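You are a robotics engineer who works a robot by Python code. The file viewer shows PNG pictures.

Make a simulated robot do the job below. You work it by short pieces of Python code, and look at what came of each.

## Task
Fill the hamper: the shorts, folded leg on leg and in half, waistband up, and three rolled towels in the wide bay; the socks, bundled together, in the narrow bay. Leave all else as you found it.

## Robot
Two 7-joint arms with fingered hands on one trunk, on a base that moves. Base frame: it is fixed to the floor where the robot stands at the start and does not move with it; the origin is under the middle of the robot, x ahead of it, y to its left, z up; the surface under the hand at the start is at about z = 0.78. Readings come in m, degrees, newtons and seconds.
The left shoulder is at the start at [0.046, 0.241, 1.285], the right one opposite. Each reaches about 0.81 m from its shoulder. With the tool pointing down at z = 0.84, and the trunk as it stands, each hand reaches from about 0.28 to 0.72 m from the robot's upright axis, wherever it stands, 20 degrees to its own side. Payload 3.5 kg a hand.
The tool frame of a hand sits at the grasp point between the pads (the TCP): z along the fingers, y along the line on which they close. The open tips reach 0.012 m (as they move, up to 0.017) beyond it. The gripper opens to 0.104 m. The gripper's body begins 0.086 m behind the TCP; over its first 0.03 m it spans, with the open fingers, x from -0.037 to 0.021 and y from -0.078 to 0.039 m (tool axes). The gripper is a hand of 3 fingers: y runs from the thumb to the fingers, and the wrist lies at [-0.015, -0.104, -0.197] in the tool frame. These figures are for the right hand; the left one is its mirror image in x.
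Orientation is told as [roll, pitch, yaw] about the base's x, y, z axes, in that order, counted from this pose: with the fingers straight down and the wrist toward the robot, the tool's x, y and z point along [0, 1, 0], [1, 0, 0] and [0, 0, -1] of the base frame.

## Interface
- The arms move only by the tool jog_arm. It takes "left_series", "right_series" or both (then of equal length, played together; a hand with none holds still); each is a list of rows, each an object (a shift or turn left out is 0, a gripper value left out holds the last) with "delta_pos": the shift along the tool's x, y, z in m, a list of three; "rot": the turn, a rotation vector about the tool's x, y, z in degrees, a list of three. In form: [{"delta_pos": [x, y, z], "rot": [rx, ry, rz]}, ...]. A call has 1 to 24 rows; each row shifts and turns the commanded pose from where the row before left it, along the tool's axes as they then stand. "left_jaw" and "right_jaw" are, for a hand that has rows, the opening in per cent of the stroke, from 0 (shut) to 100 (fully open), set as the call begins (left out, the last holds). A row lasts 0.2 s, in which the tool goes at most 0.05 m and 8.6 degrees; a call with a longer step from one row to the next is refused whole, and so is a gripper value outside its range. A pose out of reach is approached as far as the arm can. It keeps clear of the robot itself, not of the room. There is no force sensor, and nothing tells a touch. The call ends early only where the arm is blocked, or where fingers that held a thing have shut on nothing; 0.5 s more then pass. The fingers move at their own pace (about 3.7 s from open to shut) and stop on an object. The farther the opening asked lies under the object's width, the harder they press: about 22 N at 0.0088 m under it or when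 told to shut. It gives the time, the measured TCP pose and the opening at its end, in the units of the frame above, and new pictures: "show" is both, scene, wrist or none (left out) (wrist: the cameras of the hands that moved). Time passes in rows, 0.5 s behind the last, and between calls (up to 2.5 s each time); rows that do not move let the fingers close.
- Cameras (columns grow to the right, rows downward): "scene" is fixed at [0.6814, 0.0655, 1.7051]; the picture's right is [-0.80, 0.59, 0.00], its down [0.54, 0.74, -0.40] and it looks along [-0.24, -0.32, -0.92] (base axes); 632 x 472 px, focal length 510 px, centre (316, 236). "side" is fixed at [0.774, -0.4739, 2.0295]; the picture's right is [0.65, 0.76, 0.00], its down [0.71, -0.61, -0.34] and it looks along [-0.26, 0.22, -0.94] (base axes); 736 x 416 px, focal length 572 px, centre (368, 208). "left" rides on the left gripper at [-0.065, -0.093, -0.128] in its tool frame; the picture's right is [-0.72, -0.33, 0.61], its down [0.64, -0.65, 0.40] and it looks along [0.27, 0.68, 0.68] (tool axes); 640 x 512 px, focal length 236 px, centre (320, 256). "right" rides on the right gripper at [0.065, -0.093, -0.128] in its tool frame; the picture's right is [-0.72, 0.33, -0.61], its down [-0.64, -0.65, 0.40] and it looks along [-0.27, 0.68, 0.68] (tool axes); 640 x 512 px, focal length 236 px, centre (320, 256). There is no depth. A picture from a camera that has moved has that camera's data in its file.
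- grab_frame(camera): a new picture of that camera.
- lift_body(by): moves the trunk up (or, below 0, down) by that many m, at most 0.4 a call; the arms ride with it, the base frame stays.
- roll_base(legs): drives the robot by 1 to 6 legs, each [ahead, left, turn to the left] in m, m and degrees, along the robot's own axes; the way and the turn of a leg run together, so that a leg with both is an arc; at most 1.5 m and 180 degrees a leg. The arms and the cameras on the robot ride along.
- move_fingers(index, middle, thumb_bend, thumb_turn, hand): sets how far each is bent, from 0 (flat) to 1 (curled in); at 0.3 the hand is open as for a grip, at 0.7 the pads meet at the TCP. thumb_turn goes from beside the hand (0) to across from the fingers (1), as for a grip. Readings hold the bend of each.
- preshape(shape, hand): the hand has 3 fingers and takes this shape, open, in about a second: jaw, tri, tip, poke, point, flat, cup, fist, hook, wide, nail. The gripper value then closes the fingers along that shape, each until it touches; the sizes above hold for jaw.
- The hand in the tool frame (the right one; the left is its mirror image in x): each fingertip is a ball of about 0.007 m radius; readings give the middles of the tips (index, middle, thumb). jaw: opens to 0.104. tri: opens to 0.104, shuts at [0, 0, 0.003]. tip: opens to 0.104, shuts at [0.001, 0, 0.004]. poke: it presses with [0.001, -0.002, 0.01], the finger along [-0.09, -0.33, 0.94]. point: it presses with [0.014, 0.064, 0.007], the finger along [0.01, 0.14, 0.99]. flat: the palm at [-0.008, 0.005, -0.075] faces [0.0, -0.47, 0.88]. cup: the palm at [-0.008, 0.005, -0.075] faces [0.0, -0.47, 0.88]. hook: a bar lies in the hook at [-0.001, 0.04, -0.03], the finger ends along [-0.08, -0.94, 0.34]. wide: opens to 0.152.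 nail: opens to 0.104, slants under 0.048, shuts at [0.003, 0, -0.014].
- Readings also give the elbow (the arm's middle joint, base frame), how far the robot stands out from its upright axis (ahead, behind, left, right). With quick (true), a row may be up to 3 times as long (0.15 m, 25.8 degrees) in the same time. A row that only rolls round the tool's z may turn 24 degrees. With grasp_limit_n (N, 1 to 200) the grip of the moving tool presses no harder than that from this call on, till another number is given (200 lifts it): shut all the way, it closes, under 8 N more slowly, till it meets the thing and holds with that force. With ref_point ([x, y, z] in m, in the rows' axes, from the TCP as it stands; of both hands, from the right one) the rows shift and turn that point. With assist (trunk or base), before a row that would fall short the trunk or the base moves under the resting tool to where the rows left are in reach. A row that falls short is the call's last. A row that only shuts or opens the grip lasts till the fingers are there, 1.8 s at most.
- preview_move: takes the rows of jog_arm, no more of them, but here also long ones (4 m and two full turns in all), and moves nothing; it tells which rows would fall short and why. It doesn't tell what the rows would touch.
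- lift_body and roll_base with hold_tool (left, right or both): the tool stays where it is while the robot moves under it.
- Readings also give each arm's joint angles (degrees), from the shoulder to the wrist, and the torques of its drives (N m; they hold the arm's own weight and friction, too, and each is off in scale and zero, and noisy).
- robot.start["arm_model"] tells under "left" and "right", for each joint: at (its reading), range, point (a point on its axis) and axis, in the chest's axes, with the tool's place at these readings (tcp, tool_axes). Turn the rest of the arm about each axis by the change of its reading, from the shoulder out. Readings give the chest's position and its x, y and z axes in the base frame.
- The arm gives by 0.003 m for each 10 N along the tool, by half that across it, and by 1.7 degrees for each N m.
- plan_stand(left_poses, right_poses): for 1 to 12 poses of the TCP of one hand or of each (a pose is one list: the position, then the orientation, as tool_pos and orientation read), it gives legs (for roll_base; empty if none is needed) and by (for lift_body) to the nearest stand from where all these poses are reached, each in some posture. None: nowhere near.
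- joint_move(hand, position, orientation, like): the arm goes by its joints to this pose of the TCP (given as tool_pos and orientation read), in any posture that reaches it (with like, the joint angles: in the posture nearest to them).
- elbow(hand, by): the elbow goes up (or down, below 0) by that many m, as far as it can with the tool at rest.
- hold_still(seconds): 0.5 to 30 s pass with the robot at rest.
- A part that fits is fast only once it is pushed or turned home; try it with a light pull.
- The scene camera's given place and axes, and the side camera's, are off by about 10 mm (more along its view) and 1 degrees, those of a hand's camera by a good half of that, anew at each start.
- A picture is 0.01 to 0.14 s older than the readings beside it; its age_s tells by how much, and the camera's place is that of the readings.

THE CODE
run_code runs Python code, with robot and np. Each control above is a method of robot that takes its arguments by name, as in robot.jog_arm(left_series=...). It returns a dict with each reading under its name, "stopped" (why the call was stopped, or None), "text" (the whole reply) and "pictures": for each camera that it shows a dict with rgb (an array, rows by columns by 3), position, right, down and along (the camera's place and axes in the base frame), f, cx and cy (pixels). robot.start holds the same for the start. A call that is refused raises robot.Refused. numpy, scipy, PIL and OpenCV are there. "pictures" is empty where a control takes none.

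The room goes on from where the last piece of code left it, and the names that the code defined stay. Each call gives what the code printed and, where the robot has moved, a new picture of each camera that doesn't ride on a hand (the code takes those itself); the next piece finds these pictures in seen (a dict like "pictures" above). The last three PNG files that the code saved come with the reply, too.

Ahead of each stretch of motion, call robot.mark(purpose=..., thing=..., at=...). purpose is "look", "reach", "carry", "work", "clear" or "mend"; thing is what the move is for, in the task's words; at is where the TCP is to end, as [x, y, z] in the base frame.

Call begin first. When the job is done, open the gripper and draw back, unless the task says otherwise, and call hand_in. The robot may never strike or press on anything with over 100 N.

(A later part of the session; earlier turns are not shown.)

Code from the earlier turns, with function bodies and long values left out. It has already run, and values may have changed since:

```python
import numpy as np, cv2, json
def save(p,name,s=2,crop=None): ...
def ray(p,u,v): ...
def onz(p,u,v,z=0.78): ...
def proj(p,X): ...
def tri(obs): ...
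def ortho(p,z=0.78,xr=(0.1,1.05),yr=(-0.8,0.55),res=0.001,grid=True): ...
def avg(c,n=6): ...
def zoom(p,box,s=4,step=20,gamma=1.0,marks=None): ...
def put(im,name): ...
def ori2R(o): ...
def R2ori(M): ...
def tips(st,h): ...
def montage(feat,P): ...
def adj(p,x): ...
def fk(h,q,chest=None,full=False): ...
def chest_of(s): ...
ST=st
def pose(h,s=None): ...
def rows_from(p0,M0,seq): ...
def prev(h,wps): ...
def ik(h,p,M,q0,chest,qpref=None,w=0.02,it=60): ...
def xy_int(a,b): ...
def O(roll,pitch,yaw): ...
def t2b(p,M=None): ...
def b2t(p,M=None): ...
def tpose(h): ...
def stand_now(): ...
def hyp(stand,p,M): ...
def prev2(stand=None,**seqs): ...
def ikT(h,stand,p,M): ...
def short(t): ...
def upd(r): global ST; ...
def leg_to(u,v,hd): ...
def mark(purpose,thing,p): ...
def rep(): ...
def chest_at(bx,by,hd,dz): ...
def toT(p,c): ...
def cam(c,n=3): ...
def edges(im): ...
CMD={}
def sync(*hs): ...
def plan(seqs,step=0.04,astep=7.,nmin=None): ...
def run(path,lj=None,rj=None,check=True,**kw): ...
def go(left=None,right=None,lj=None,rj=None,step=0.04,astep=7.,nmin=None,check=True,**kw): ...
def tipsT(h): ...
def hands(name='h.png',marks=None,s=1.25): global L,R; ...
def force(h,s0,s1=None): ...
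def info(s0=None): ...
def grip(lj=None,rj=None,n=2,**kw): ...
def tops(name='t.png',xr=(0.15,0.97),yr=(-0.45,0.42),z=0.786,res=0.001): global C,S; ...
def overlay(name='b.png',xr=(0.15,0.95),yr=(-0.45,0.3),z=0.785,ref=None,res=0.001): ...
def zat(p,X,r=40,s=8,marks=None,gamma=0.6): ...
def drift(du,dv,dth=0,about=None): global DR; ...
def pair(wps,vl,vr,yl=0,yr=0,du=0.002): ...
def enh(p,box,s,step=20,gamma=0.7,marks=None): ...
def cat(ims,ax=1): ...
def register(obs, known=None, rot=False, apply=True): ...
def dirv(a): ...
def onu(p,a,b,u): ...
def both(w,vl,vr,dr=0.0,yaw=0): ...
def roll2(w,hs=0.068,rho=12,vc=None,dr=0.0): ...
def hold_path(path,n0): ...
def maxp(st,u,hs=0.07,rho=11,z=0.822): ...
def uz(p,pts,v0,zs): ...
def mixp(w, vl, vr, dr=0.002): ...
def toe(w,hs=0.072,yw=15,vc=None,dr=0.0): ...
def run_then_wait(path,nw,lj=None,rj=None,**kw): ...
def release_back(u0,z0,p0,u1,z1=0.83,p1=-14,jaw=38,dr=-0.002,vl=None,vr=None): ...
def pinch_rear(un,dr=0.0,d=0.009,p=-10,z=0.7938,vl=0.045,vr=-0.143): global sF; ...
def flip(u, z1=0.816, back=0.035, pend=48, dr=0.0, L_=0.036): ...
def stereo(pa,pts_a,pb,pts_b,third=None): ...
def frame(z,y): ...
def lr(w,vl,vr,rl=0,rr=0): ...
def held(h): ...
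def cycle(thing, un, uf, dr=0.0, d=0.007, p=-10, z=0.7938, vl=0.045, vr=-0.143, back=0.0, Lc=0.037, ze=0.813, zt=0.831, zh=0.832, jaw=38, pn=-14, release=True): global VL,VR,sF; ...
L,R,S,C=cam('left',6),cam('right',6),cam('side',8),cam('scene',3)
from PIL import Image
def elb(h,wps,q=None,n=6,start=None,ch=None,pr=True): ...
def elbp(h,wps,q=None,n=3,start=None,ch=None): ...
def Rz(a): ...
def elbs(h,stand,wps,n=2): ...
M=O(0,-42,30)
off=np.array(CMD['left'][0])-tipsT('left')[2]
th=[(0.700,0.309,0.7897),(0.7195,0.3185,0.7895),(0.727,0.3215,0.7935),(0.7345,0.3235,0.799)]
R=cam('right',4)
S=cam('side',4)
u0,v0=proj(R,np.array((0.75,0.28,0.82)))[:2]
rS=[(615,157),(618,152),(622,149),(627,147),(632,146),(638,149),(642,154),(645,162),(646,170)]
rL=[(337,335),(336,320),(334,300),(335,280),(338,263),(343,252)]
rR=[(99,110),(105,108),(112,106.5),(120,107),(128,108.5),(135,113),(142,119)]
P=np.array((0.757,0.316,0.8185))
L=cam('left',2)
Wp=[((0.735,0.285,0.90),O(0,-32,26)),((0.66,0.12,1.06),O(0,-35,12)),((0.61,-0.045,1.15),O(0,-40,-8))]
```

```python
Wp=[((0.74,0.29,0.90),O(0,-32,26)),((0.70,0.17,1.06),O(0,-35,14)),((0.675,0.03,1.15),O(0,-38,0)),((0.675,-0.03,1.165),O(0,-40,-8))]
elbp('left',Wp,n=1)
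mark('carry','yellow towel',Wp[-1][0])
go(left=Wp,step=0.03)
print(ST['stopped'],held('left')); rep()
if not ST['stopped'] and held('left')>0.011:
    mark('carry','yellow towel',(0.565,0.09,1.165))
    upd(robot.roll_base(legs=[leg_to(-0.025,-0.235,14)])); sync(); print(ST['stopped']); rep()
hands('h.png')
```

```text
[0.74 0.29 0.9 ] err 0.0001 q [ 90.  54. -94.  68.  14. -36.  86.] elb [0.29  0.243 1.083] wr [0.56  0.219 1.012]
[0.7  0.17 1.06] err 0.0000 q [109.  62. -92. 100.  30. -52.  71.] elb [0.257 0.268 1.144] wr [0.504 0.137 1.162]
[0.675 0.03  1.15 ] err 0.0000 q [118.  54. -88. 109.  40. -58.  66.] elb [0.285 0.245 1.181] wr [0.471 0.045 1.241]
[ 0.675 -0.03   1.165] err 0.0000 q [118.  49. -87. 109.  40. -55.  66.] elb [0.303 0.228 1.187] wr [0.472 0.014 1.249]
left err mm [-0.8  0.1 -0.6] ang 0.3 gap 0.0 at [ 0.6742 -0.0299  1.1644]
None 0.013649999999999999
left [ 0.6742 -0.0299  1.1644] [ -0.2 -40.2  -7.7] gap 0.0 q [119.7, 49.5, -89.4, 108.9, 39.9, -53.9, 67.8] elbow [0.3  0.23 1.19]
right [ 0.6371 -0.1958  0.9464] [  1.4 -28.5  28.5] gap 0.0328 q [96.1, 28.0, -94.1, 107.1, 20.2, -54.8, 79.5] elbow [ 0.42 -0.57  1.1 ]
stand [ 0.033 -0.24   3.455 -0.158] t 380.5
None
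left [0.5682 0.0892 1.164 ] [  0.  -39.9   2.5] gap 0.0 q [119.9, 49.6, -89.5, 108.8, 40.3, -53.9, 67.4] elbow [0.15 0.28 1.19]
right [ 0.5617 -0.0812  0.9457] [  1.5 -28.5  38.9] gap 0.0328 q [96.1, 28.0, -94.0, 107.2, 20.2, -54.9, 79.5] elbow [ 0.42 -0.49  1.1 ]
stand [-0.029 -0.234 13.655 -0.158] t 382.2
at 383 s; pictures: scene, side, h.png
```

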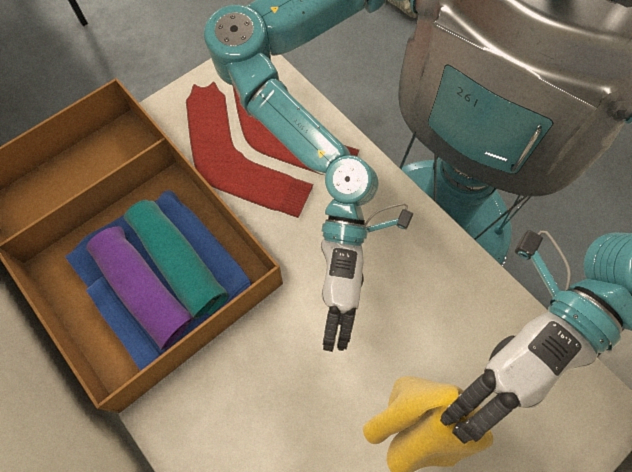

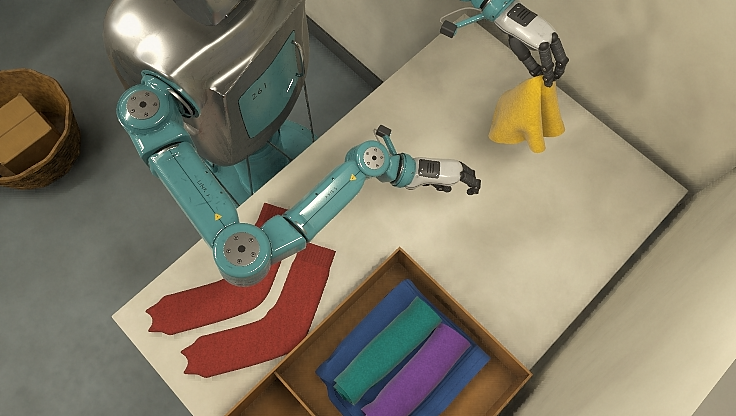

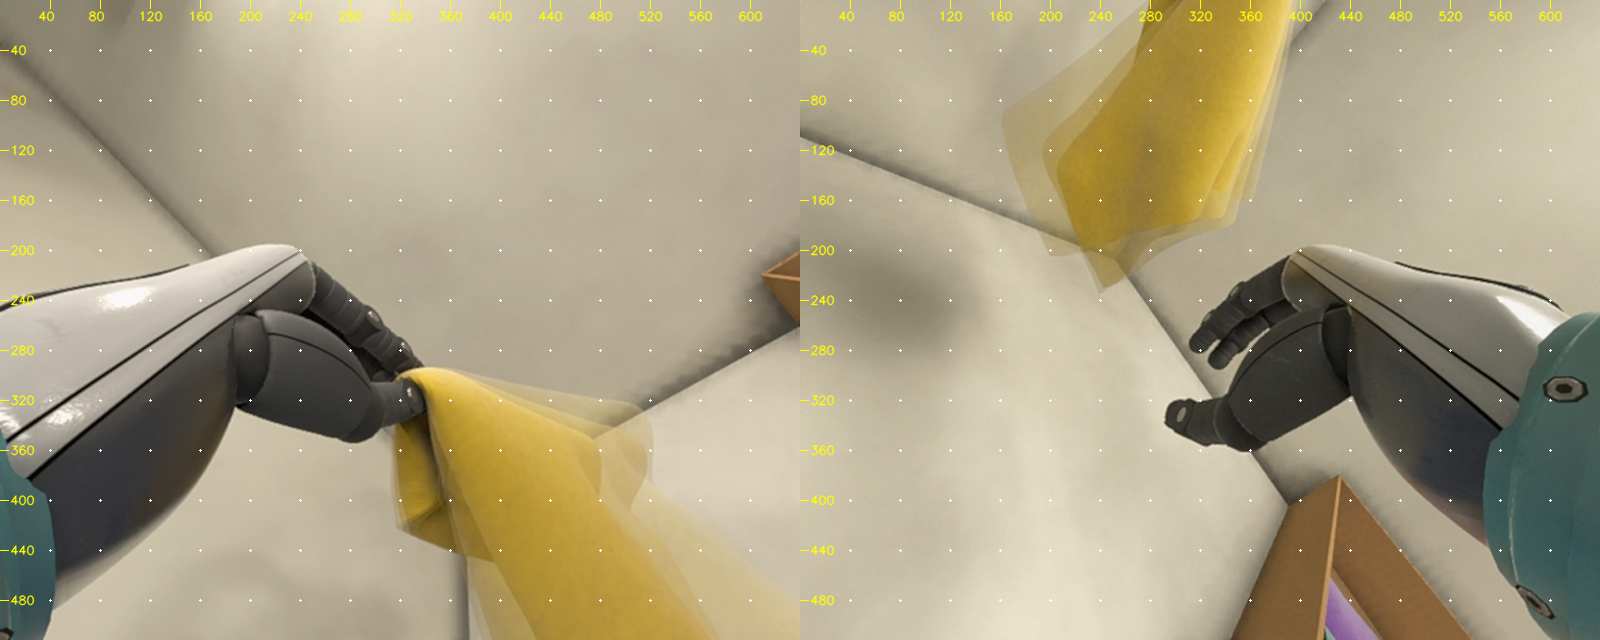

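```python
upd(robot.hold_still(seconds=7))
def allcams():
    global L,R,S,C
    L=cam('left',1); R=cam('right',1); S=cam('side',1); C=cam('scene',1)
allcams()
Image.fromarray(cat([enh(L,(290,270,640,512),2.6,step=20,gamma=0.8),enh(R,(150,0,420,260),2.42,step=20,gamma=0.8)])).save('ya.png')
Image.fromarray(cat([enh(S,(470,60,590,170),6,step=10,gamma=0.9),enh(C,(350,350,510,472),5.41,step=10,gamma=0.9)])).save('yb.png')
print(held('left'))
```

```text
0.01455
at 393 s; pictures: scene, side, ya.png, yb.png
```

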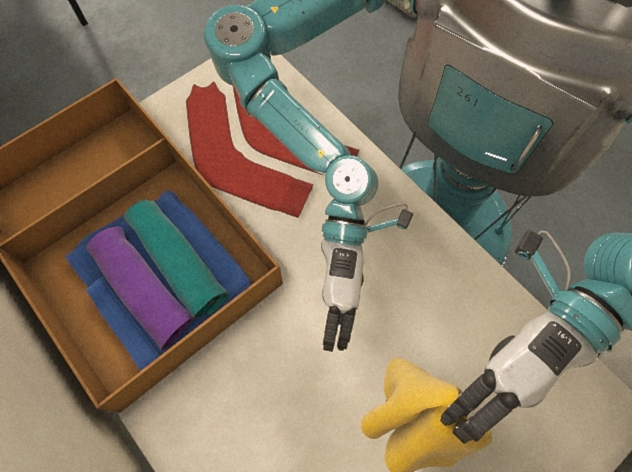

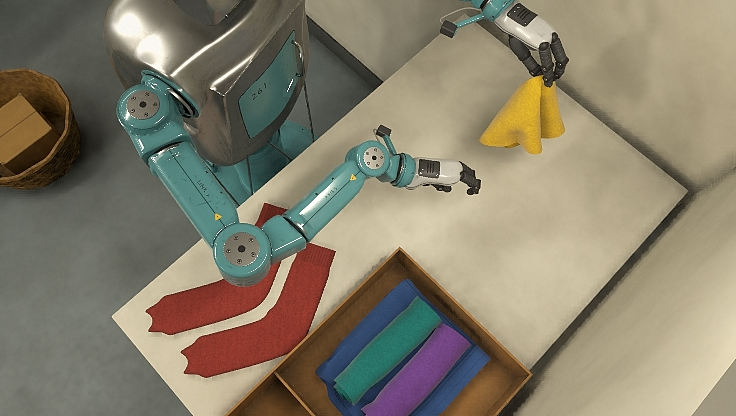

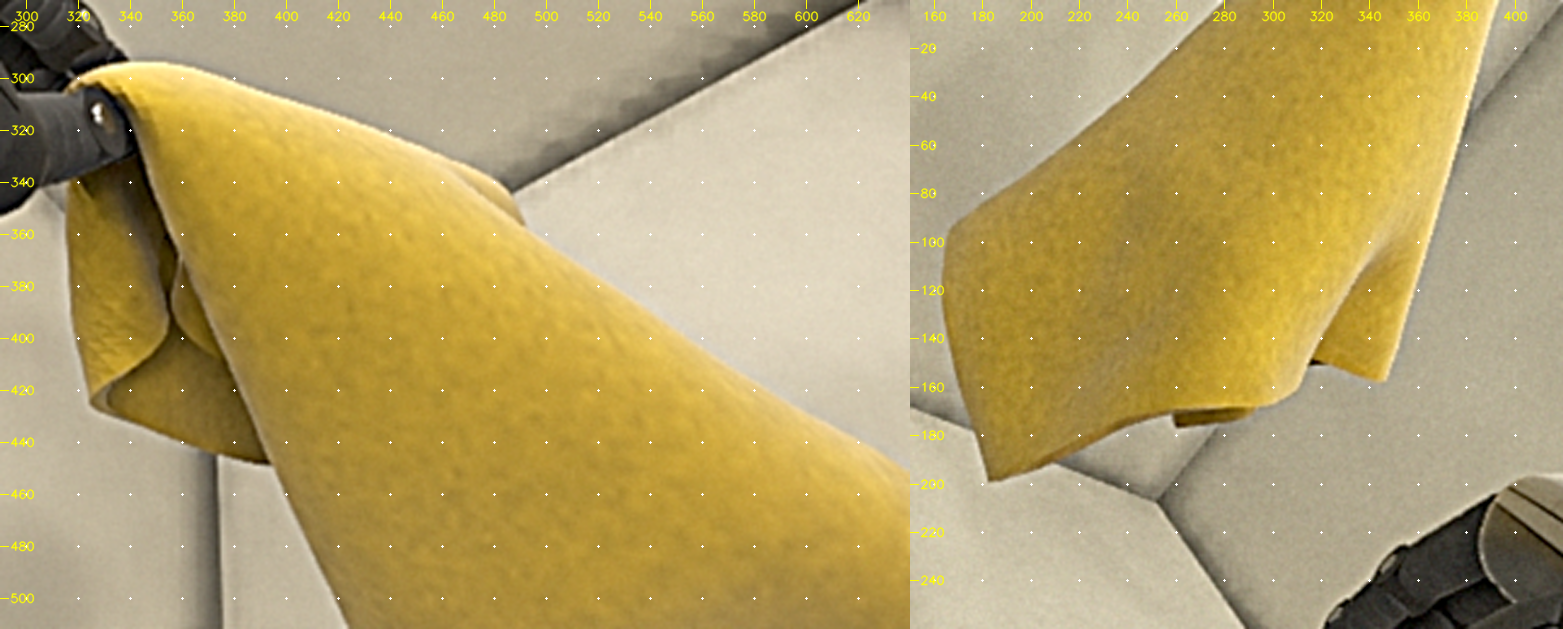

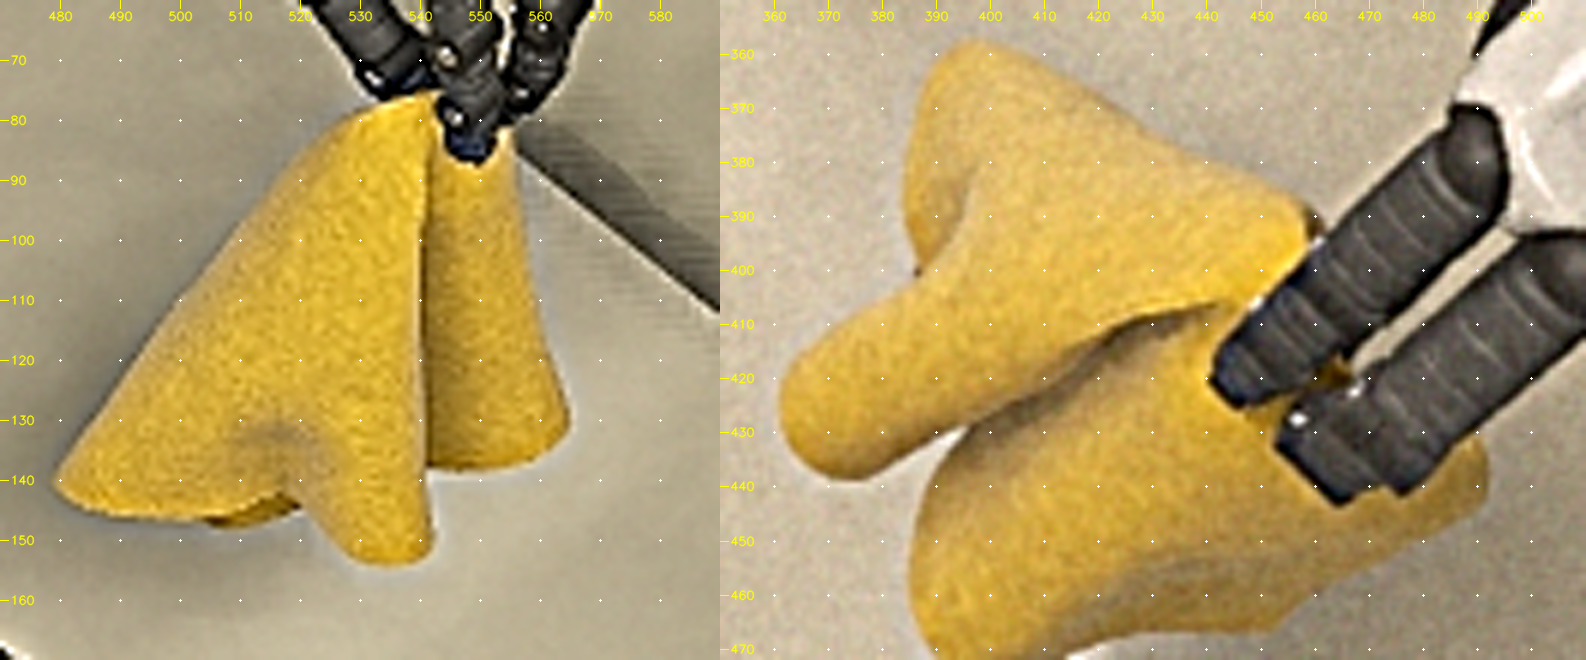

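```python
for nm,pr in [('K1',(183,198.5)),('K2',(260,176)),('lobeN',(166,95)),('lobe2',(346,157))]:
    print(nm)
    for ps in [(504,146.5),(479,141),(490,146),(535,154),(519,143)]:
        X,e=tri([(R,*pr),(S,*ps)]); print('  S',ps,np.round(X,3),e[0],'C',np.round(proj(C,X),1))
    for pc in [(386.5,400.5),(397,357),(362,428)]:
        X,e=tri([(R,*pr),(C,*pc)]); print('  C',pc,np.round(X,3),e[0],'S',np.round(proj(S,X),1))
print(R['position'])
```

```text
K1
  S (504, 146.5) [0.552 0.089 0.891] 0.0045 C [414.7 421.1]
  S (479, 141) [0.515 0.039 0.923] 0.0001 C [413.2 375.6]
  S (490, 146) [0.533 0.06  0.907] 0.0047 C [412.1 395.6]
  S (535, 154) [0.602 0.155 0.848] 0.0115 C [416.1 480.1]
  S (519, 143) [0.571 0.125 0.874] 0.0001 C [420.4 449. ]
  C (386.5, 400.5) [0.549 0.053 0.905] 0.0216 S [493.6 151.2]
  C (397, 357) [0.508 0.01  0.934] 0.0105 S [468.6 145.3]
  C (362, 428) [0.585 0.07  0.888] 0.0421 S [509.4 160.2]
K2
  S (504, 146.5) [0.567 0.045 0.968] 0.0008 C [394.2 399.5]
  S (479, 141) [0.528 0.008 0.98 ] 0.0027 C [397.6 358.7]
  S (490, 146) [0.547 0.023 0.974] 0.0014 C [394.3 376.7]
  S (535, 154) [0.617 0.092 0.951] 0.0061 C [389.3 452.8]
  S (519, 143) [0.586 0.071 0.963] 0.0039 C [396.9 424.3]
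  C (386.5, 400.5) [0.572 0.043 0.967] 0.0056 S [505.2 148.4]
  C (397, 357) [0.528 0.005 0.98 ] 0.0009 S [477.7 143.2]
  C (362, 428) [0.61  0.06  0.958] 0.0219 S [523.2 157.1]
lobeN
  S (504, 146.5) [0.529 0.075 0.957] 0.0413 C [427.5 399. ]
  S (479, 141) [0.499 0.032 0.971] 0.0284 C [423.6 359.7]
  S (490, 146) [0.513 0.048 0.964] 0.0366 C [423.2 376. ]
  S (535, 154) [0.568 0.127 0.94 ] 0.0586 C [431.6 449.2]
  S (519, 143) [0.544 0.108 0.95 ] 0.0424 C [436.  425.8]
  C (386.5, 400.5) [0.532 0.058 0.968] 0.0479 S [495.4 131. ]
  C (397, 357) [0.498 0.018 0.979] 0.0312 S [470.8 130.1]
  C (362, 428) [0.561 0.072 0.964] 0.07 S [509.9 136.9]
lobe2
  S (504, 146.5) [0.582 0.004 1.035] 0.0048 C [371.  376.2]
  S (479, 141) [ 0.541 -0.023  1.033] 0.0069 C [380.  340.6]
  S (490, 146) [ 0.561 -0.012  1.033] 0.0036 C [374.3 356.4]
  S (535, 154) [0.632 0.036 1.038] 0.0015 C [358.5 423.1]
  S (519, 143) [0.601 0.023 1.04 ] 0.0099 C [370.2 397.6]
  C (386.5, 400.5) [0.596 0.026 1.036] 0.0147 S [517. 146.]
  C (397, 357) [ 0.548 -0.006  1.032] 0.016 S [487.  141.5]
  C (362, 428) [0.634 0.04  1.038] 0.0034 S [537.3 154.3]
[ 0.40647433 -0.12576815  1.01683642]
at 393 s; pictures: none, as the robot has not moved
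```

```python
import cv2
def ymask(rgb):
    h=cv2.cvtColor(np.ascontiguousarray(rgb).astype(np.uint8),cv2.COLOR_RGB2HSV)
    return (h[...,0]>12)&(h[...,0]<32)&(h[...,1]>140)&(h[...,2]>50)
def lowest(p,box):
    m=ymask(p['rgb'])[box[1]:box[3],box[0]:box[2]]
    m=cv2.morphologyEx(m.astype(np.uint8),cv2.MORPH_OPEN,np.ones((2,2),np.uint8))>0
    ys,xs=np.nonzero(m); s=ys-0.3*xs; i=s>=s.max()-0.8
    return xs[i].mean()+box[0],ys[i].mean()+box[1]
tr=[]
for i in range(14):
    p=cam('right',1); tr.append(lowest(p,(120,100,330,260)))
print(np.round(tr,1).tolist())
R1=p; k1=np.mean(tr,0); print(k1)
def side(a,tilt=0):
    a=np.radians(a);t=np.radians(tilt)
    return frame(np.array([np.cos(a)*np.cos(t),np.sin(a)*np.cos(t),-np.sin(t)]),np.array([np.sin(a),-np.cos(a),0]))
print(side(90))
elbp('right',[((0.56,-0.06,0.925),side(105,25)),((0.53,0.05,0.94),side(85,5))],n=3)
```

```text
[[188.0, 198.0], [188.0, 198.0], [188.0, 198.0], [188.0, 198.0], [188.0, 198.0], [188.0, 198.0], [188.0, 198.0], [188.0, 198.0], [188.0, 198.0], [188.0, 198.0], [188.0, 198.0], [188.0, 198.0], [188.0, 198.0], [188.0, 198.0]]
[188. 198.]
[[ 0.000000e+00  1.000000e+00  6.123234e-17]
 [ 0.000000e+00 -6.123234e-17  1.000000e+00]
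 [ 1.000000e+00  0.000000e+00 -0.000000e+00]]
[ 0.561 -0.074  0.939] err 0.0001 q [ 91.  31. -88. 103.  28. -43.  87.] elb [ 0.412 -0.509  1.073] wr [ 0.461 -0.234  1.059]
[ 0.561 -0.067  0.932] err 0.0002 q [ 84.  33. -84.  98.  37. -30.  94.] elb [ 0.404 -0.519  1.048] wr [ 0.488 -0.253  1.033]
[ 0.56  -0.06   0.925] err 0.0000 q [ 79.  33. -83.  92.  48. -17.  99.] elb [ 0.396 -0.521  1.026] wr [ 0.507 -0.266  0.995]
[ 0.55  -0.023  0.93 ] err 0.0000 q [ 63.  24. -65.  93.  25. -25. 109.] elb [ 0.368 -0.487  0.956] wr [ 0.474 -0.229  0.976]
[0.54  0.013 0.935] err 0.0000 q [ 51.  12. -54.  92.   6. -29. 115.] elb [ 0.329 -0.437  0.905] wr [ 0.441 -0.186  0.959]
[0.53 0.05 0.94] err 0.0000 q [ 42.  -2. -46.  87. -13. -28. 119.] elb [ 0.278 -0.376  0.875] wr [ 0.409 -0.138  0.942]
at 393 s; pictures: none, as the robot has not moved
```

```python
allcams(); R1,S1,C1,L1=R,S,C,L
mark('reach','yellow towel',(0.53,0.05,0.94))
go(right=[((0.555,-0.065,0.925),side(102,28))],rj=48,astep=8)
print(ST['stopped']); rep()
allcams()
Image.fromarray(cat([enh(R1,(150,0,420,260),2.6,step=20,gamma=0.8),enh(R,(180,100,520,420),2.1125,step=20,gamma=0.8)])).save('ya.png')
Image.fromarray(cat([enh(S,(470,60,590,170),6,step=10,gamma=0.9),enh(S1,(470,60,590,170),6,step=10,gamma=0.9)])).save('yb.png')
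```

```text
right err mm [-0.1 -0.3  0.1] ang 0.4 gap 0.0487 at [ 0.5549 -0.0653  0.9251]
None
left [0.5675 0.0893 1.1644] [  0.  -40.    2.5] gap 0.0 q [119.8, 49.6, -89.5, 108.8, 40.2, -53.9, 67.4] elbow [0.15 0.28 1.19]
right [ 0.5549 -0.0653  0.9251] [62.3 -0.1 11.8] gap 0.0487 q [74.9, 33.3, -76.6, 96.4, 39.1, -25.8, 103.7] elbow [ 0.39 -0.53  1.01]
stand [-0.029 -0.234 13.655 -0.157] t 395.3
at 395 s; pictures: scene, side, ya.png, yb.png
```

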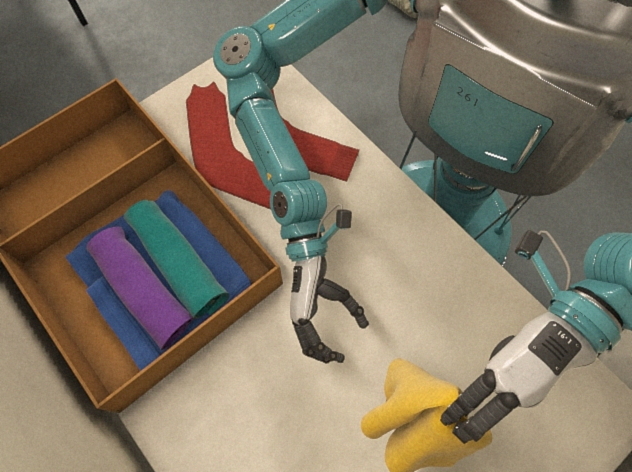

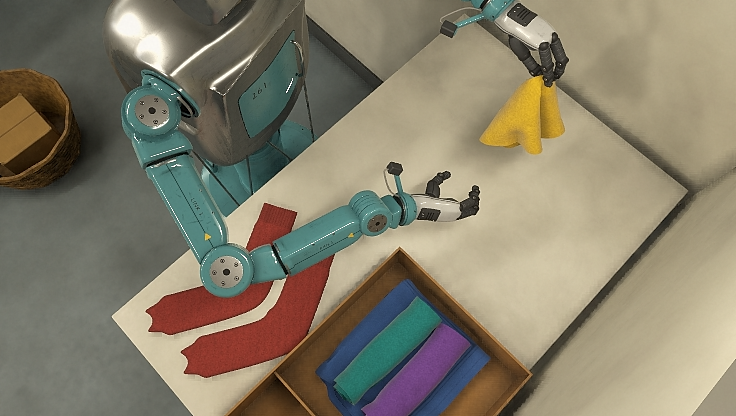

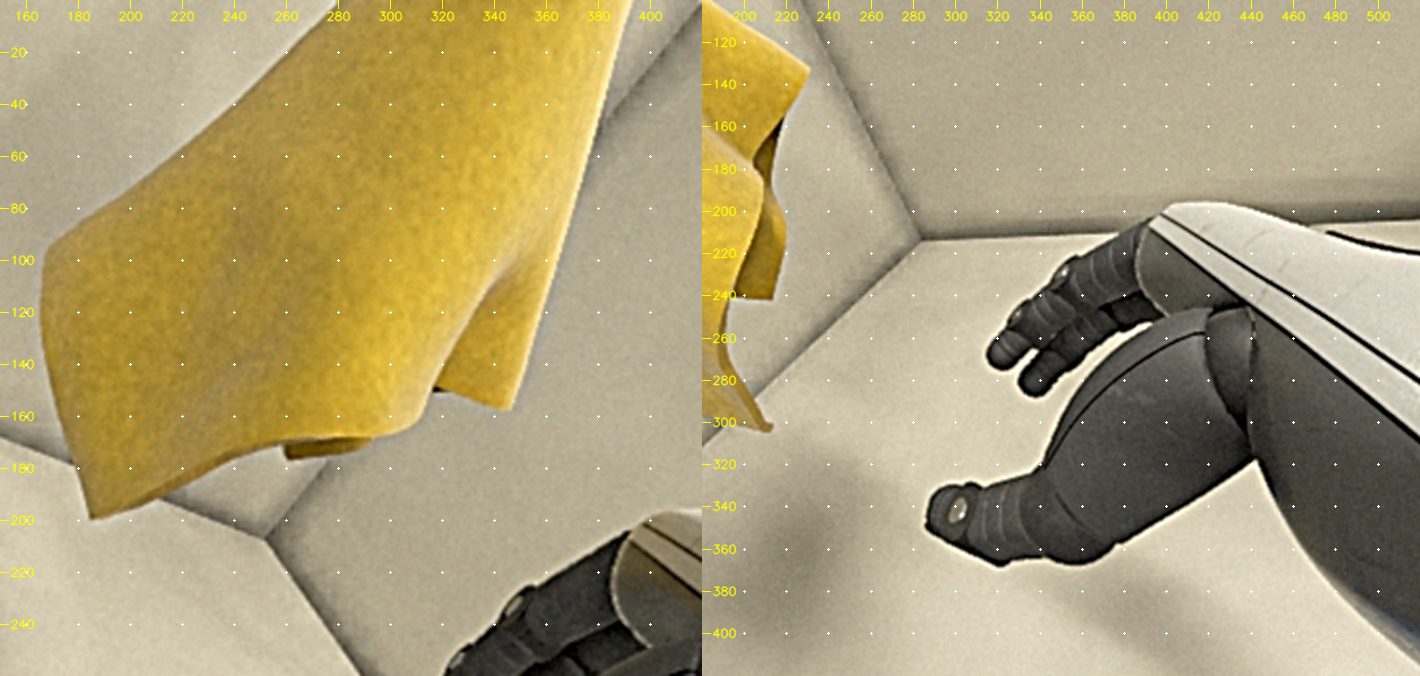

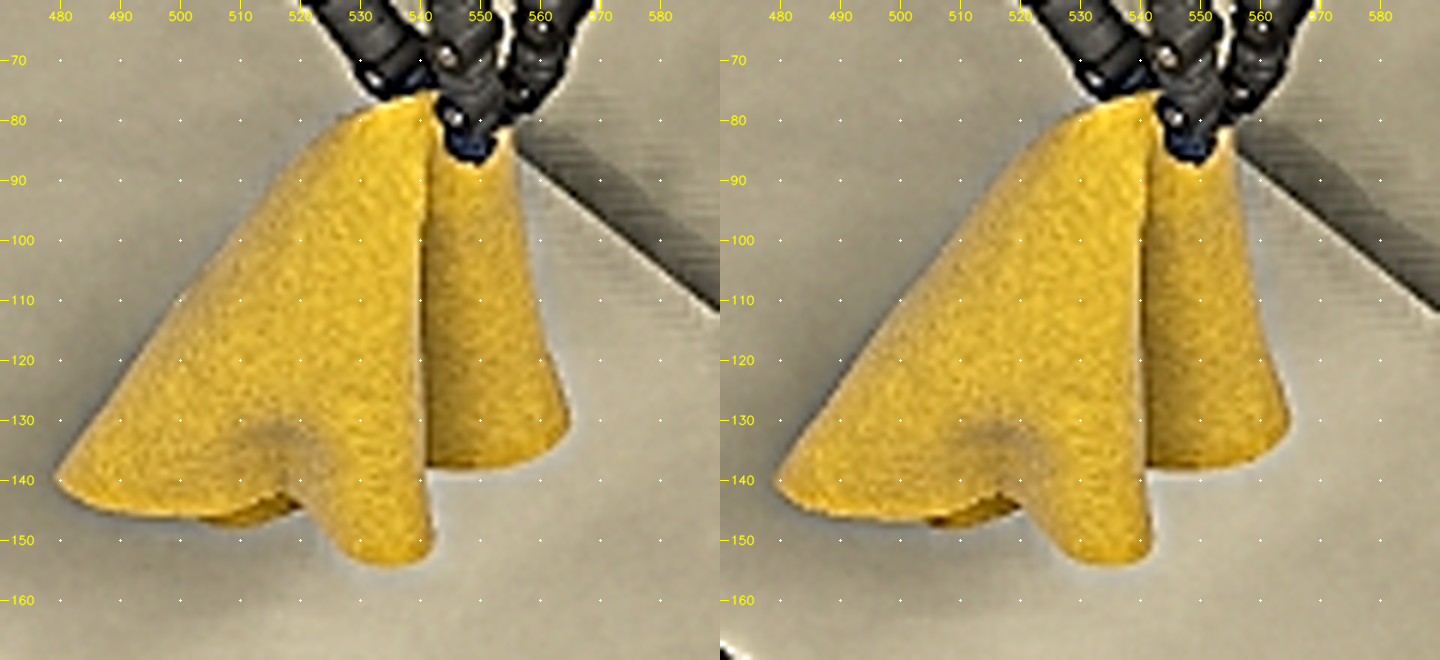

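```python
R2=R
Image.fromarray(enh(R2,(0,0,300,330),2.8,step=20,gamma=0.8)).save('ya.png')
G=np.array(CMD['left'][0])
for nm,a,b in [('K1',(184.5,199.5),(212,304)),('K2',(260,176),(213,242)),('lobe2',(346,157),(231,133)),('lobe1',(305,164),(210,186))]:
    X,e=tri([(R1,*a),(R2,*b)]); print(nm,np.round(X,3),e,'d',round(np.linalg.norm(X-G),3),'S',np.round(proj(S,X)),'C',np.round(proj(C,X)))
hem1=[(184.5,199.5),(200,195),(220,186),(240,175),(260,169),(280,168),(296,167),(308,162)]
hem2=[(212,304),(203,290),(194,272),(191,258),(195,240),(202,218),(208,198),(210,186)]
X=stereo(R1,hem1,R2,hem2)
```

```text
K1 [0.529 0.058 0.912] [0.0008, 0.0008] d 0.257 S [489. 142.] C [414. 393.]
K2 [0.56  0.039 0.97 ] [0.0004, 0.0004] d 0.201 S [500. 145.] C [395. 392.]
lobe2 [0.636 0.037 1.038] [0.0003, 0.0003] d 0.152 S [537. 156.] C [357. 426.]
lobe1 [0.587 0.032 1.007] [0.0034, 0.0034] d 0.168 S [512. 148.] C [381. 399.]
(184.5, 199.5) [0.5287 0.0585 0.9123] [0.0008, 0.0008] 
(200, 195) [0.5256 0.0406 0.9301] [0.0001, 0.0001] 
(220, 186) [0.5248 0.0269 0.9505] [0.0, 0.0] 
(240, 175) [0.5267 0.0192 0.9684] [0.0, 0.0] 
(260, 169) [0.5325 0.0133 0.9817] [0.0, 0.0] 
(280, 168) [0.5409 0.0072 0.9919] [0.0, 0.0] 
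(296, 167) [0.5516 0.0057 1.    ] [0.0, 0.0] 
(308, 162) [0.5718 0.0173 1.0081] [0.0, 0.0] 
len 0.138
at 395 s; pictures: ya.png
```

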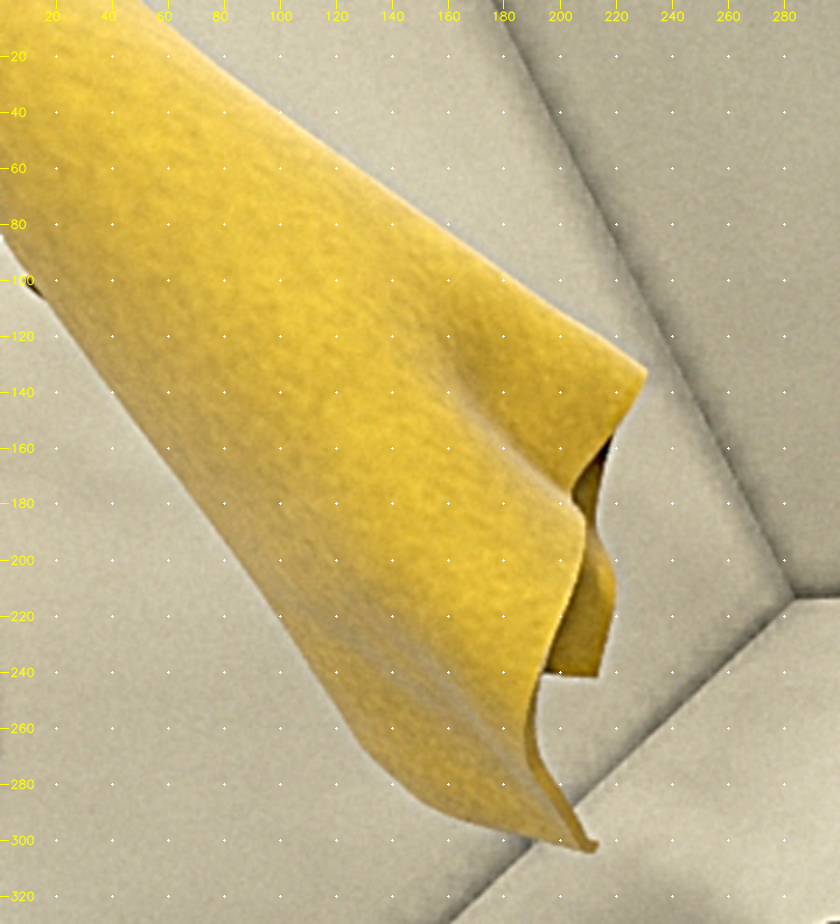

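```python
e1=[(184.5,199.5),(177,175),(170,150),(166,120)]
e2=[(212,304),(195,300),(180,296),(155,287),(130,267),(110,235)]
stereo(R1,e1,R2,e2)
P=np.array((0.5255,0.055,0.9425))
mark('reach','yellow towel',P)
go(right=[((0.532,-0.005,0.938),side(92,14)),(P,side(90,10))],rj=38,step=0.02)
print(ST['stopped']); rep()
allcams()
Image.fromarray(cat([enh(R,(200,180,420,400),3.5,step=20,gamma=0.8),enh(S,(450,90,560,200),7,step=10,gamma=0.9)])).save('ya.png')
```

```text
(184.5, 199.5) [0.5287 0.0585 0.9123] [0.0008, 0.0008] 
(177, 175) [0.5222 0.0755 0.9227] [0.0, 0.0] 
(170, 150) [0.5161 0.0928 0.934 ] [0.0, 0.0] 
(166, 120) [0.5113 0.1124 0.9494] [0.0001, 0.0001] 
len 0.068
right err mm [-0.5  0.   0.2] ang 0.1 gap 0.0403 at [0.525  0.055  0.9427]
None
left [0.5675 0.089  1.1644] [  0.  -40.    2.5] gap 0.0 q [119.9, 49.6, -89.4, 108.8, 40.3, -53.9, 67.4] elbow [0.15 0.28 1.19]
right [0.525  0.055  0.9427] [80.   0.1  0.1] gap 0.0403 q [52.4, 5.2, -56.3, 88.0, -3.9, -31.7, 123.8] elbow [ 0.33 -0.4   0.91]
stand [-0.029 -0.234 13.655 -0.158] t 397.2
at 398 s; pictures: scene, side, ya.png
```

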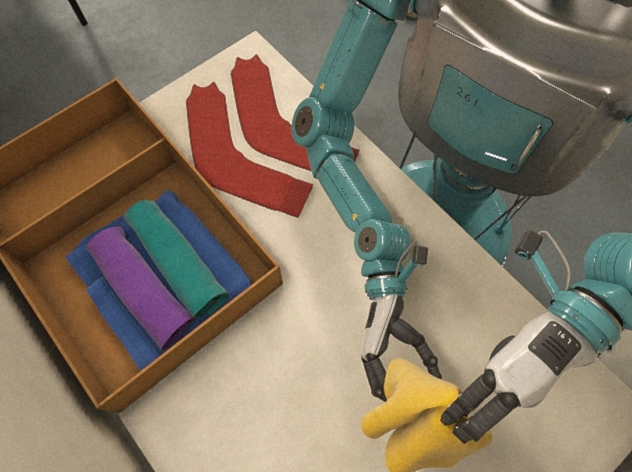

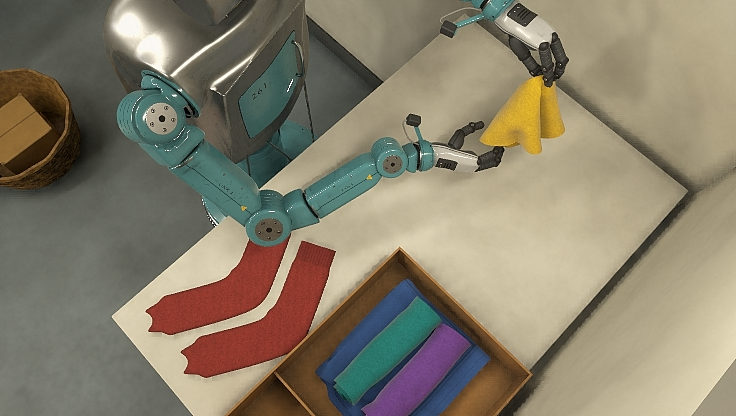

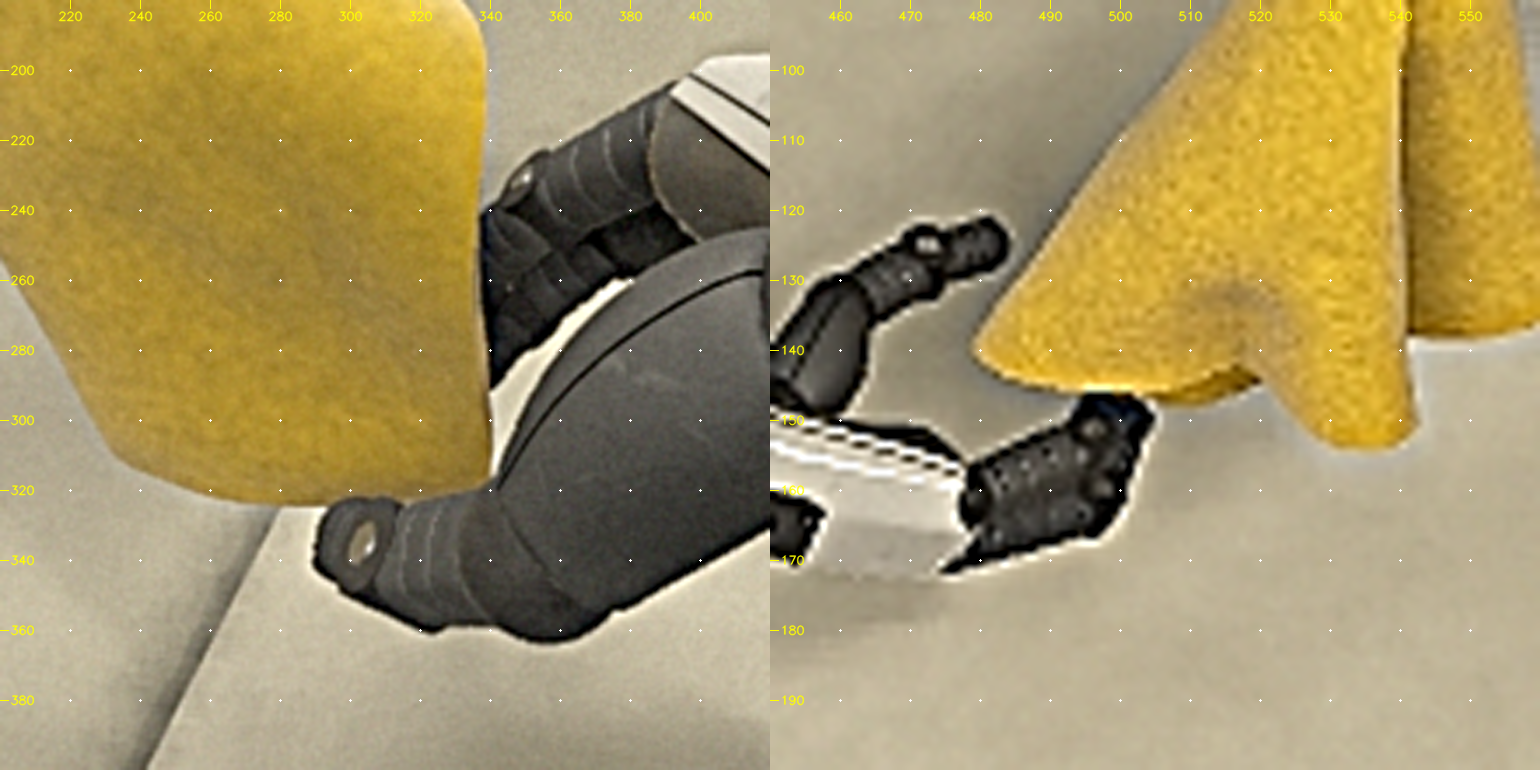

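```python
grip(rj=0,n=1); print(held('right'),held('left'))
WR=[((0.535,-0.02,1.0),O(62,-8,3)),((0.55,-0.075,1.10),O(38,-20,8)),((0.565,-0.07,1.17),O(20,-30,12))]
WL=[((0.57,0.105,1.14),O(-4,-40,2)),((0.57,0.11,1.06),O(-12,-36,0)),((0.565,0.05,1.0),O(-22,-32,0))]
elbp('left',WL,n=2); elbp('right',WR,n=2)
elbp('left',[((0.56,0.15,0.95),O(-50,-15,0))],start=(np.array(WL[-1][0]),WL[-1][1]),n=2)
```

```text
gaps 0.0 0.0 dt 3.6 z 1.1642 0.9425
0.010700000000000001 0.01455
[0.569 0.097 1.152] err 0.0000 q [118.  52. -90. 109.  40. -50.  67.] elb [0.146 0.281 1.184] wr [0.362 0.111 1.236]
[0.57  0.105 1.14 ] err 0.0000 q [116.  54. -90. 108.  40. -45.  67.] elb [0.139 0.287 1.175] wr [0.363 0.127 1.223]
[0.57  0.108 1.1  ] err 0.0000 q [112.  56. -91. 107.  40. -38.  67.] elb [0.132 0.293 1.158] wr [0.368 0.146 1.188]
[0.57 0.11 1.06] err 0.0001 q [108.  57. -93. 105.  42. -30.  65.] elb [0.127 0.297 1.143] wr [0.374 0.166 1.152]
[0.567 0.08  1.03 ] err 0.0000 q [103.  56. -92. 106.  39. -27.  70.] elb [0.136 0.293 1.128] wr [0.378 0.152 1.124]
[0.565 0.05  1.   ] err 0.0000 q [ 98.  53. -91. 105.  36. -25.  74.] elb [0.147 0.288 1.11 ] wr [0.382 0.138 1.095]
[0.53  0.017 0.971] err 0.0000 q [ 61.  14. -61.  98.   7. -42. 118.] elb [ 0.362 -0.439  0.941] wr [ 0.426 -0.176  1.013]
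[ 0.535 -0.02   1.   ] err 0.0001 q [ 70.  22. -63. 106.  17. -50. 112.] elb [ 0.387 -0.472  0.984] wr [ 0.43  -0.207  1.064]
[ 0.542 -0.048  1.05 ] err 0.0001 q [ 82.  25. -65. 110.  27. -61. 103.] elb [ 0.409 -0.482  1.042] wr [ 0.427 -0.219  1.135]
[ 0.55  -0.075  1.1  ] err 0.0001 q [ 94.  27. -66. 110.  36. -70.  93.] elb [ 0.419 -0.488  1.098] wr [ 0.422 -0.228  1.202]
[ 0.558 -0.073  1.135] err 0.0000 q [101.  23. -68. 106.  37. -76.  88.] elb [ 0.422 -0.467  1.135] wr [ 0.413 -0.208  1.24 ]
[ 0.565 -0.07   1.17 ] err 0.0000 q [109.  19. -70. 101.  38. -80.  82.] elb [ 0.42  -0.447  1.17 ] wr [ 0.405 -0.187  1.274]
[0.562 0.1   0.975] err 0.0001 q [ 94.  56. -89.  89. 116. -18.   3.] elb [0.134 0.293 1.098] wr [0.404 0.226 1.071]
[0.56 0.15 0.95] err 0.0000 q [ 80.  49. -70.  64. 140. -45. -21.] elb [0.152 0.276 1.054] wr [0.429 0.311 1.034]
at 401 s; pictures: scene, side
```

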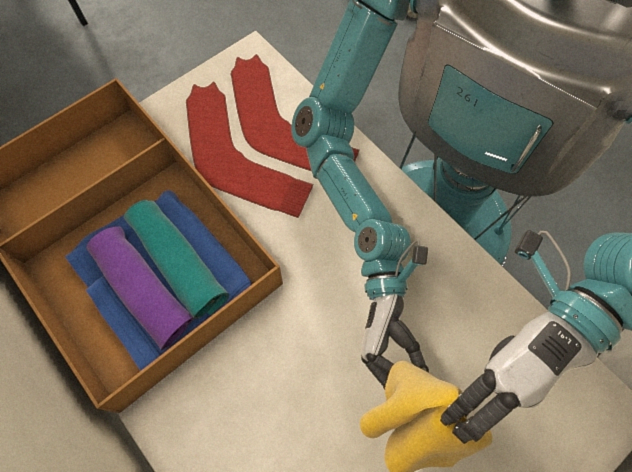

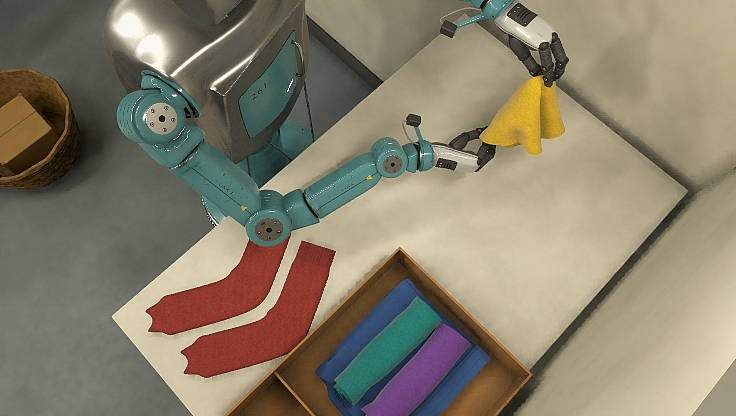

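```python
WR=[((0.53,-0.035,1.0),O(62,-8,3)),((0.535,-0.105,1.10),O(38,-20,8)),((0.545,-0.11,1.175),O(20,-30,12))]
WL=[((0.565,0.09,1.14),O(-4,-40,2)),((0.56,0.08,1.06),O(-12,-36,0)),((0.548,0.01,1.005),O(-20,-32,0))]
R0=cam('right',1)
mark('work','yellow towel',WR[-1][0])
go(left=WL,right=WR,step=0.025,astep=6)
print(ST['stopped'],held('right'),held('left')); rep()
hands('h.png')
Image.fromarray(enh(R0,(200,180,420,400),3,step=20,gamma=0.8)).save('ya.png')
```

```text
Traceback (most recent call last):
  File "code15", line 41, in run
    e=tpose(h)[0]-CMD[h][0]
      ~~~~~^^^
  File "code11", line 11, in tpose
    def tpose(h): return b2t(*pose(h))
                              ~~~~^^^
  File "code7", line 5, in pose
    return np.array(s[h+'_tool_pos'],float),ori2R(s[h+'_orientation'])
                                            ~~~~~^^^^^^^^^^^^^^^^^^^^^
  File "code3", line 31, in ori2R
    def ori2R(o): return Rot.from_euler('xyz',o,degrees=True).as_matrix()@R0
                         ~~~~~~~~~~~~~~~~~~~~~~~~~~~~~~~~~~~~~~~~~~~~~~~~^~~
ValueError: matmul: Input operand 1 does not have enough dimensions (has 0, gufunc core with signature (n?,k),(k,m?)->(n?,m?) requires 1)
at 405 s; pictures: scene, side
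```

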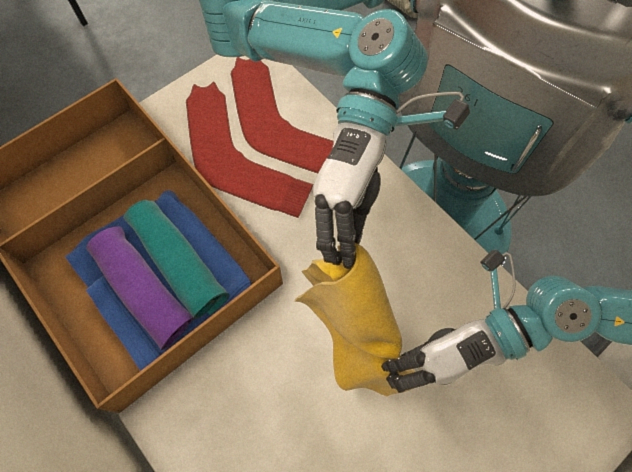

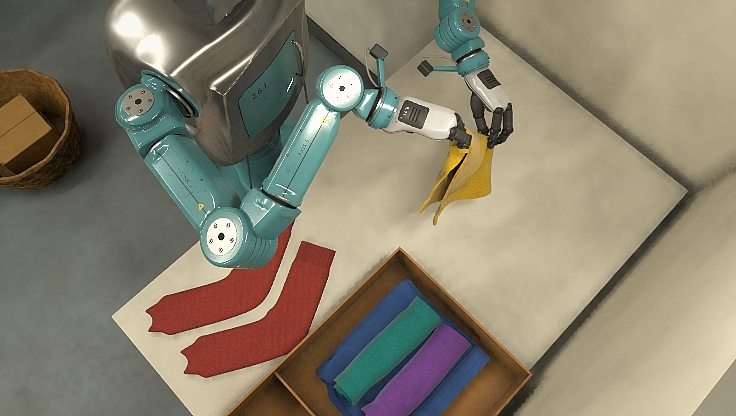

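```python
Rpic=R0
R0=np.array([[0,1,0],[1,0,0],[0,0,-1]],float)
import types,dis
gl=set()
def names(co):
    for i in dis.get_instructions(co):
        if i.opname=='LOAD_GLOBAL': gl.add(i.argval)
    for c_ in co.co_consts:
        if isinstance(c_,types.CodeType): names(c_)
for k,v in list(globals().items()):
    if isinstance(v,types.FunctionType) and v.__globals__ is globals(): names(v.__code__)
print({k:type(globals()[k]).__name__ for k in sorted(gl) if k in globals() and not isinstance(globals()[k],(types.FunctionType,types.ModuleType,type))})
print(ST['stopped'],held('right'),held('left')); rep()
print(np.round(CMD['left'][0],4),np.round(CMD['right'][0],4))
hands('h.png')
Image.fromarray(enh(Rpic,(200,180,420,400),3,step=20,gamma=0.8)).save('ya.png')
```

```text
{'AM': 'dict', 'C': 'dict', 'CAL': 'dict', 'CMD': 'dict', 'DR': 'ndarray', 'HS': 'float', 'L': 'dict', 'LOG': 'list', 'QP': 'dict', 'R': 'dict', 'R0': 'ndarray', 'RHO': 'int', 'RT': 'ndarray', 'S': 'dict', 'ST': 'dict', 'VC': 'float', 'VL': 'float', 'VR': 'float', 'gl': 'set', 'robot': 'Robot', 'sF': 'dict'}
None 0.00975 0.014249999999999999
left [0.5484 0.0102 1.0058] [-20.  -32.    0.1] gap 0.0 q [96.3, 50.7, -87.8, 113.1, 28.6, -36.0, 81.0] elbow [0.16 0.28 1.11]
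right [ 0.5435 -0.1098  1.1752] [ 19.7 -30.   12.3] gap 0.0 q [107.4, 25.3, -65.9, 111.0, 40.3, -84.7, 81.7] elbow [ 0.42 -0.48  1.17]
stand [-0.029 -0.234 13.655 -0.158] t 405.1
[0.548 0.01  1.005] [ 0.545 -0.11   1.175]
at 408 s; pictures: h.png, ya.png
```

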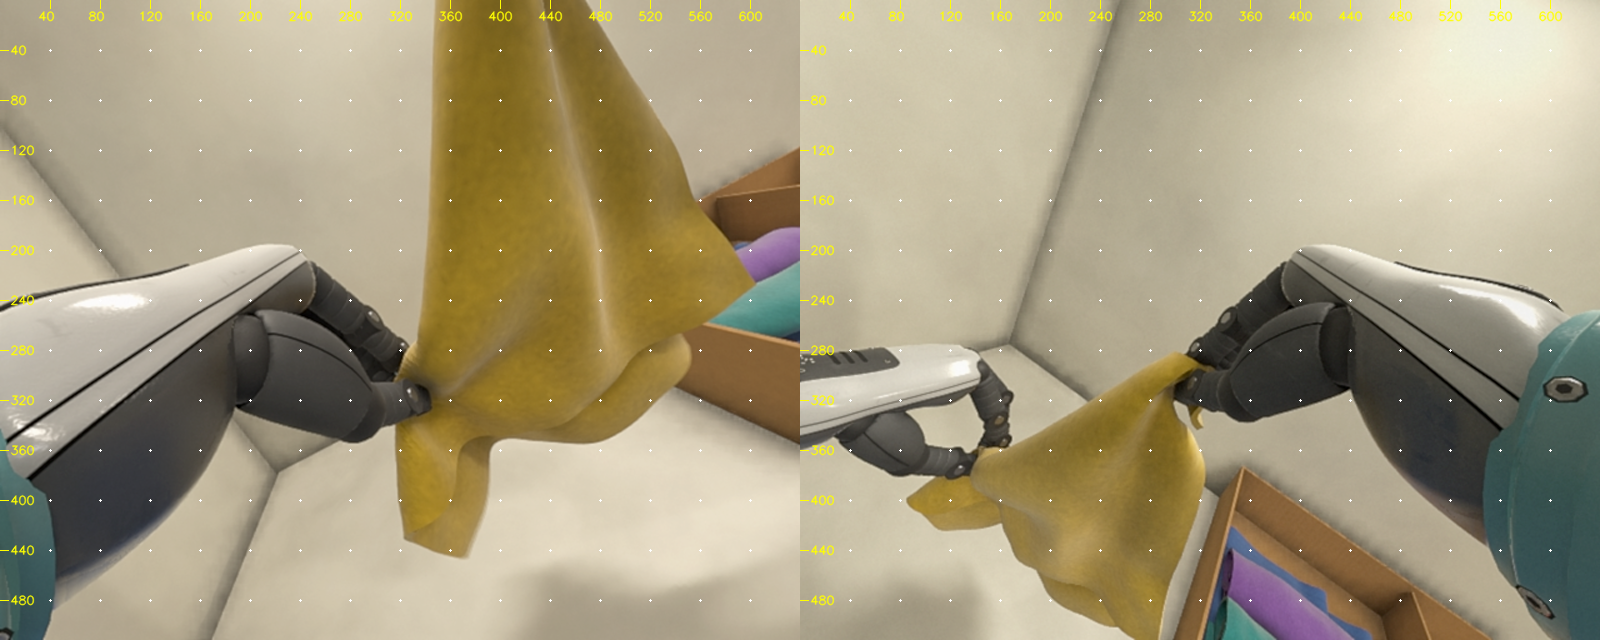

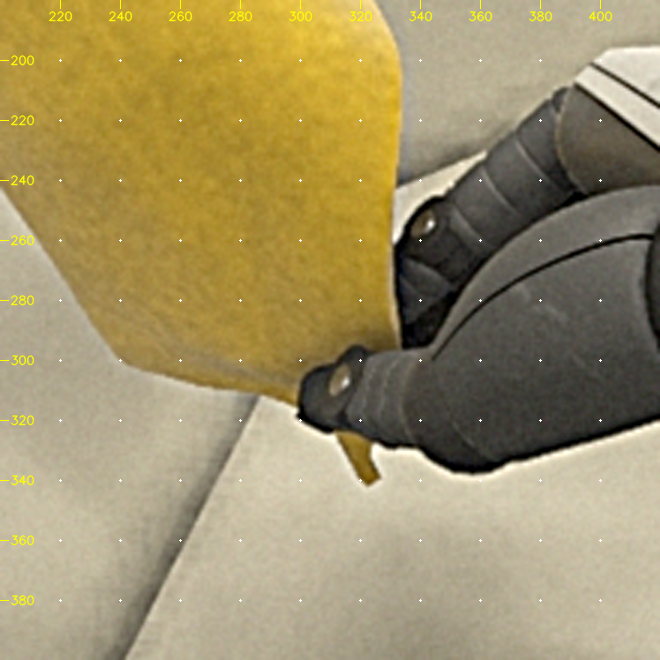

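```python
mark('clear','yellow towel',(0.53,0.06,0.99))
go(left=[((0.547,0.003,1.003),O(-21,-32,0))],lj=38,nmin=4)
go(left=[((0.53,0.06,0.99),O(-32,-26,0))],step=0.02)
upd(robot.hold_still(seconds=3))
print(held('right')); rep()
allcams()
Image.fromarray(cat([enh(L,(280,0,640,512),1.6,step=40,gamma=0.8),enh(R,(100,240,400,512),3.012,step=20,gamma=0.8)])).save('ya.png')
Image.fromarray(cat([enh(S,(400,110,510,240),6,step=10,gamma=0.9),enh(C,(280,220,410,380),4.875,step=10,gamma=0.9)])).save('yb.png')
```

```text
left err mm [-0.3  0.1  0.6] ang 0.2 gap 0.0398 at [0.5467 0.0031 1.0036]
left err mm [0.2 0.4 0.7] ang 0.3 gap 0.0402 at [0.5302 0.0604 0.9907]
0.00975
left [0.5302 0.0603 0.9908] [-32.1 -26.1   0.3] gap 0.0402 q [109.2, 58.5, -107.1, 105.7, 59.3, -10.6, 64.0] elbow [0.12 0.3  1.14]
right [ 0.5436 -0.1098  1.1752] [ 19.7 -30.   12.3] gap 0.0 q [107.3, 25.4, -66.0, 111.0, 40.2, -84.7, 81.8] elbow [ 0.42 -0.48  1.17]
stand [-0.029 -0.234 13.655 -0.157] t 413.9
at 415 s; pictures: scene, side, ya.png, yb.png
```

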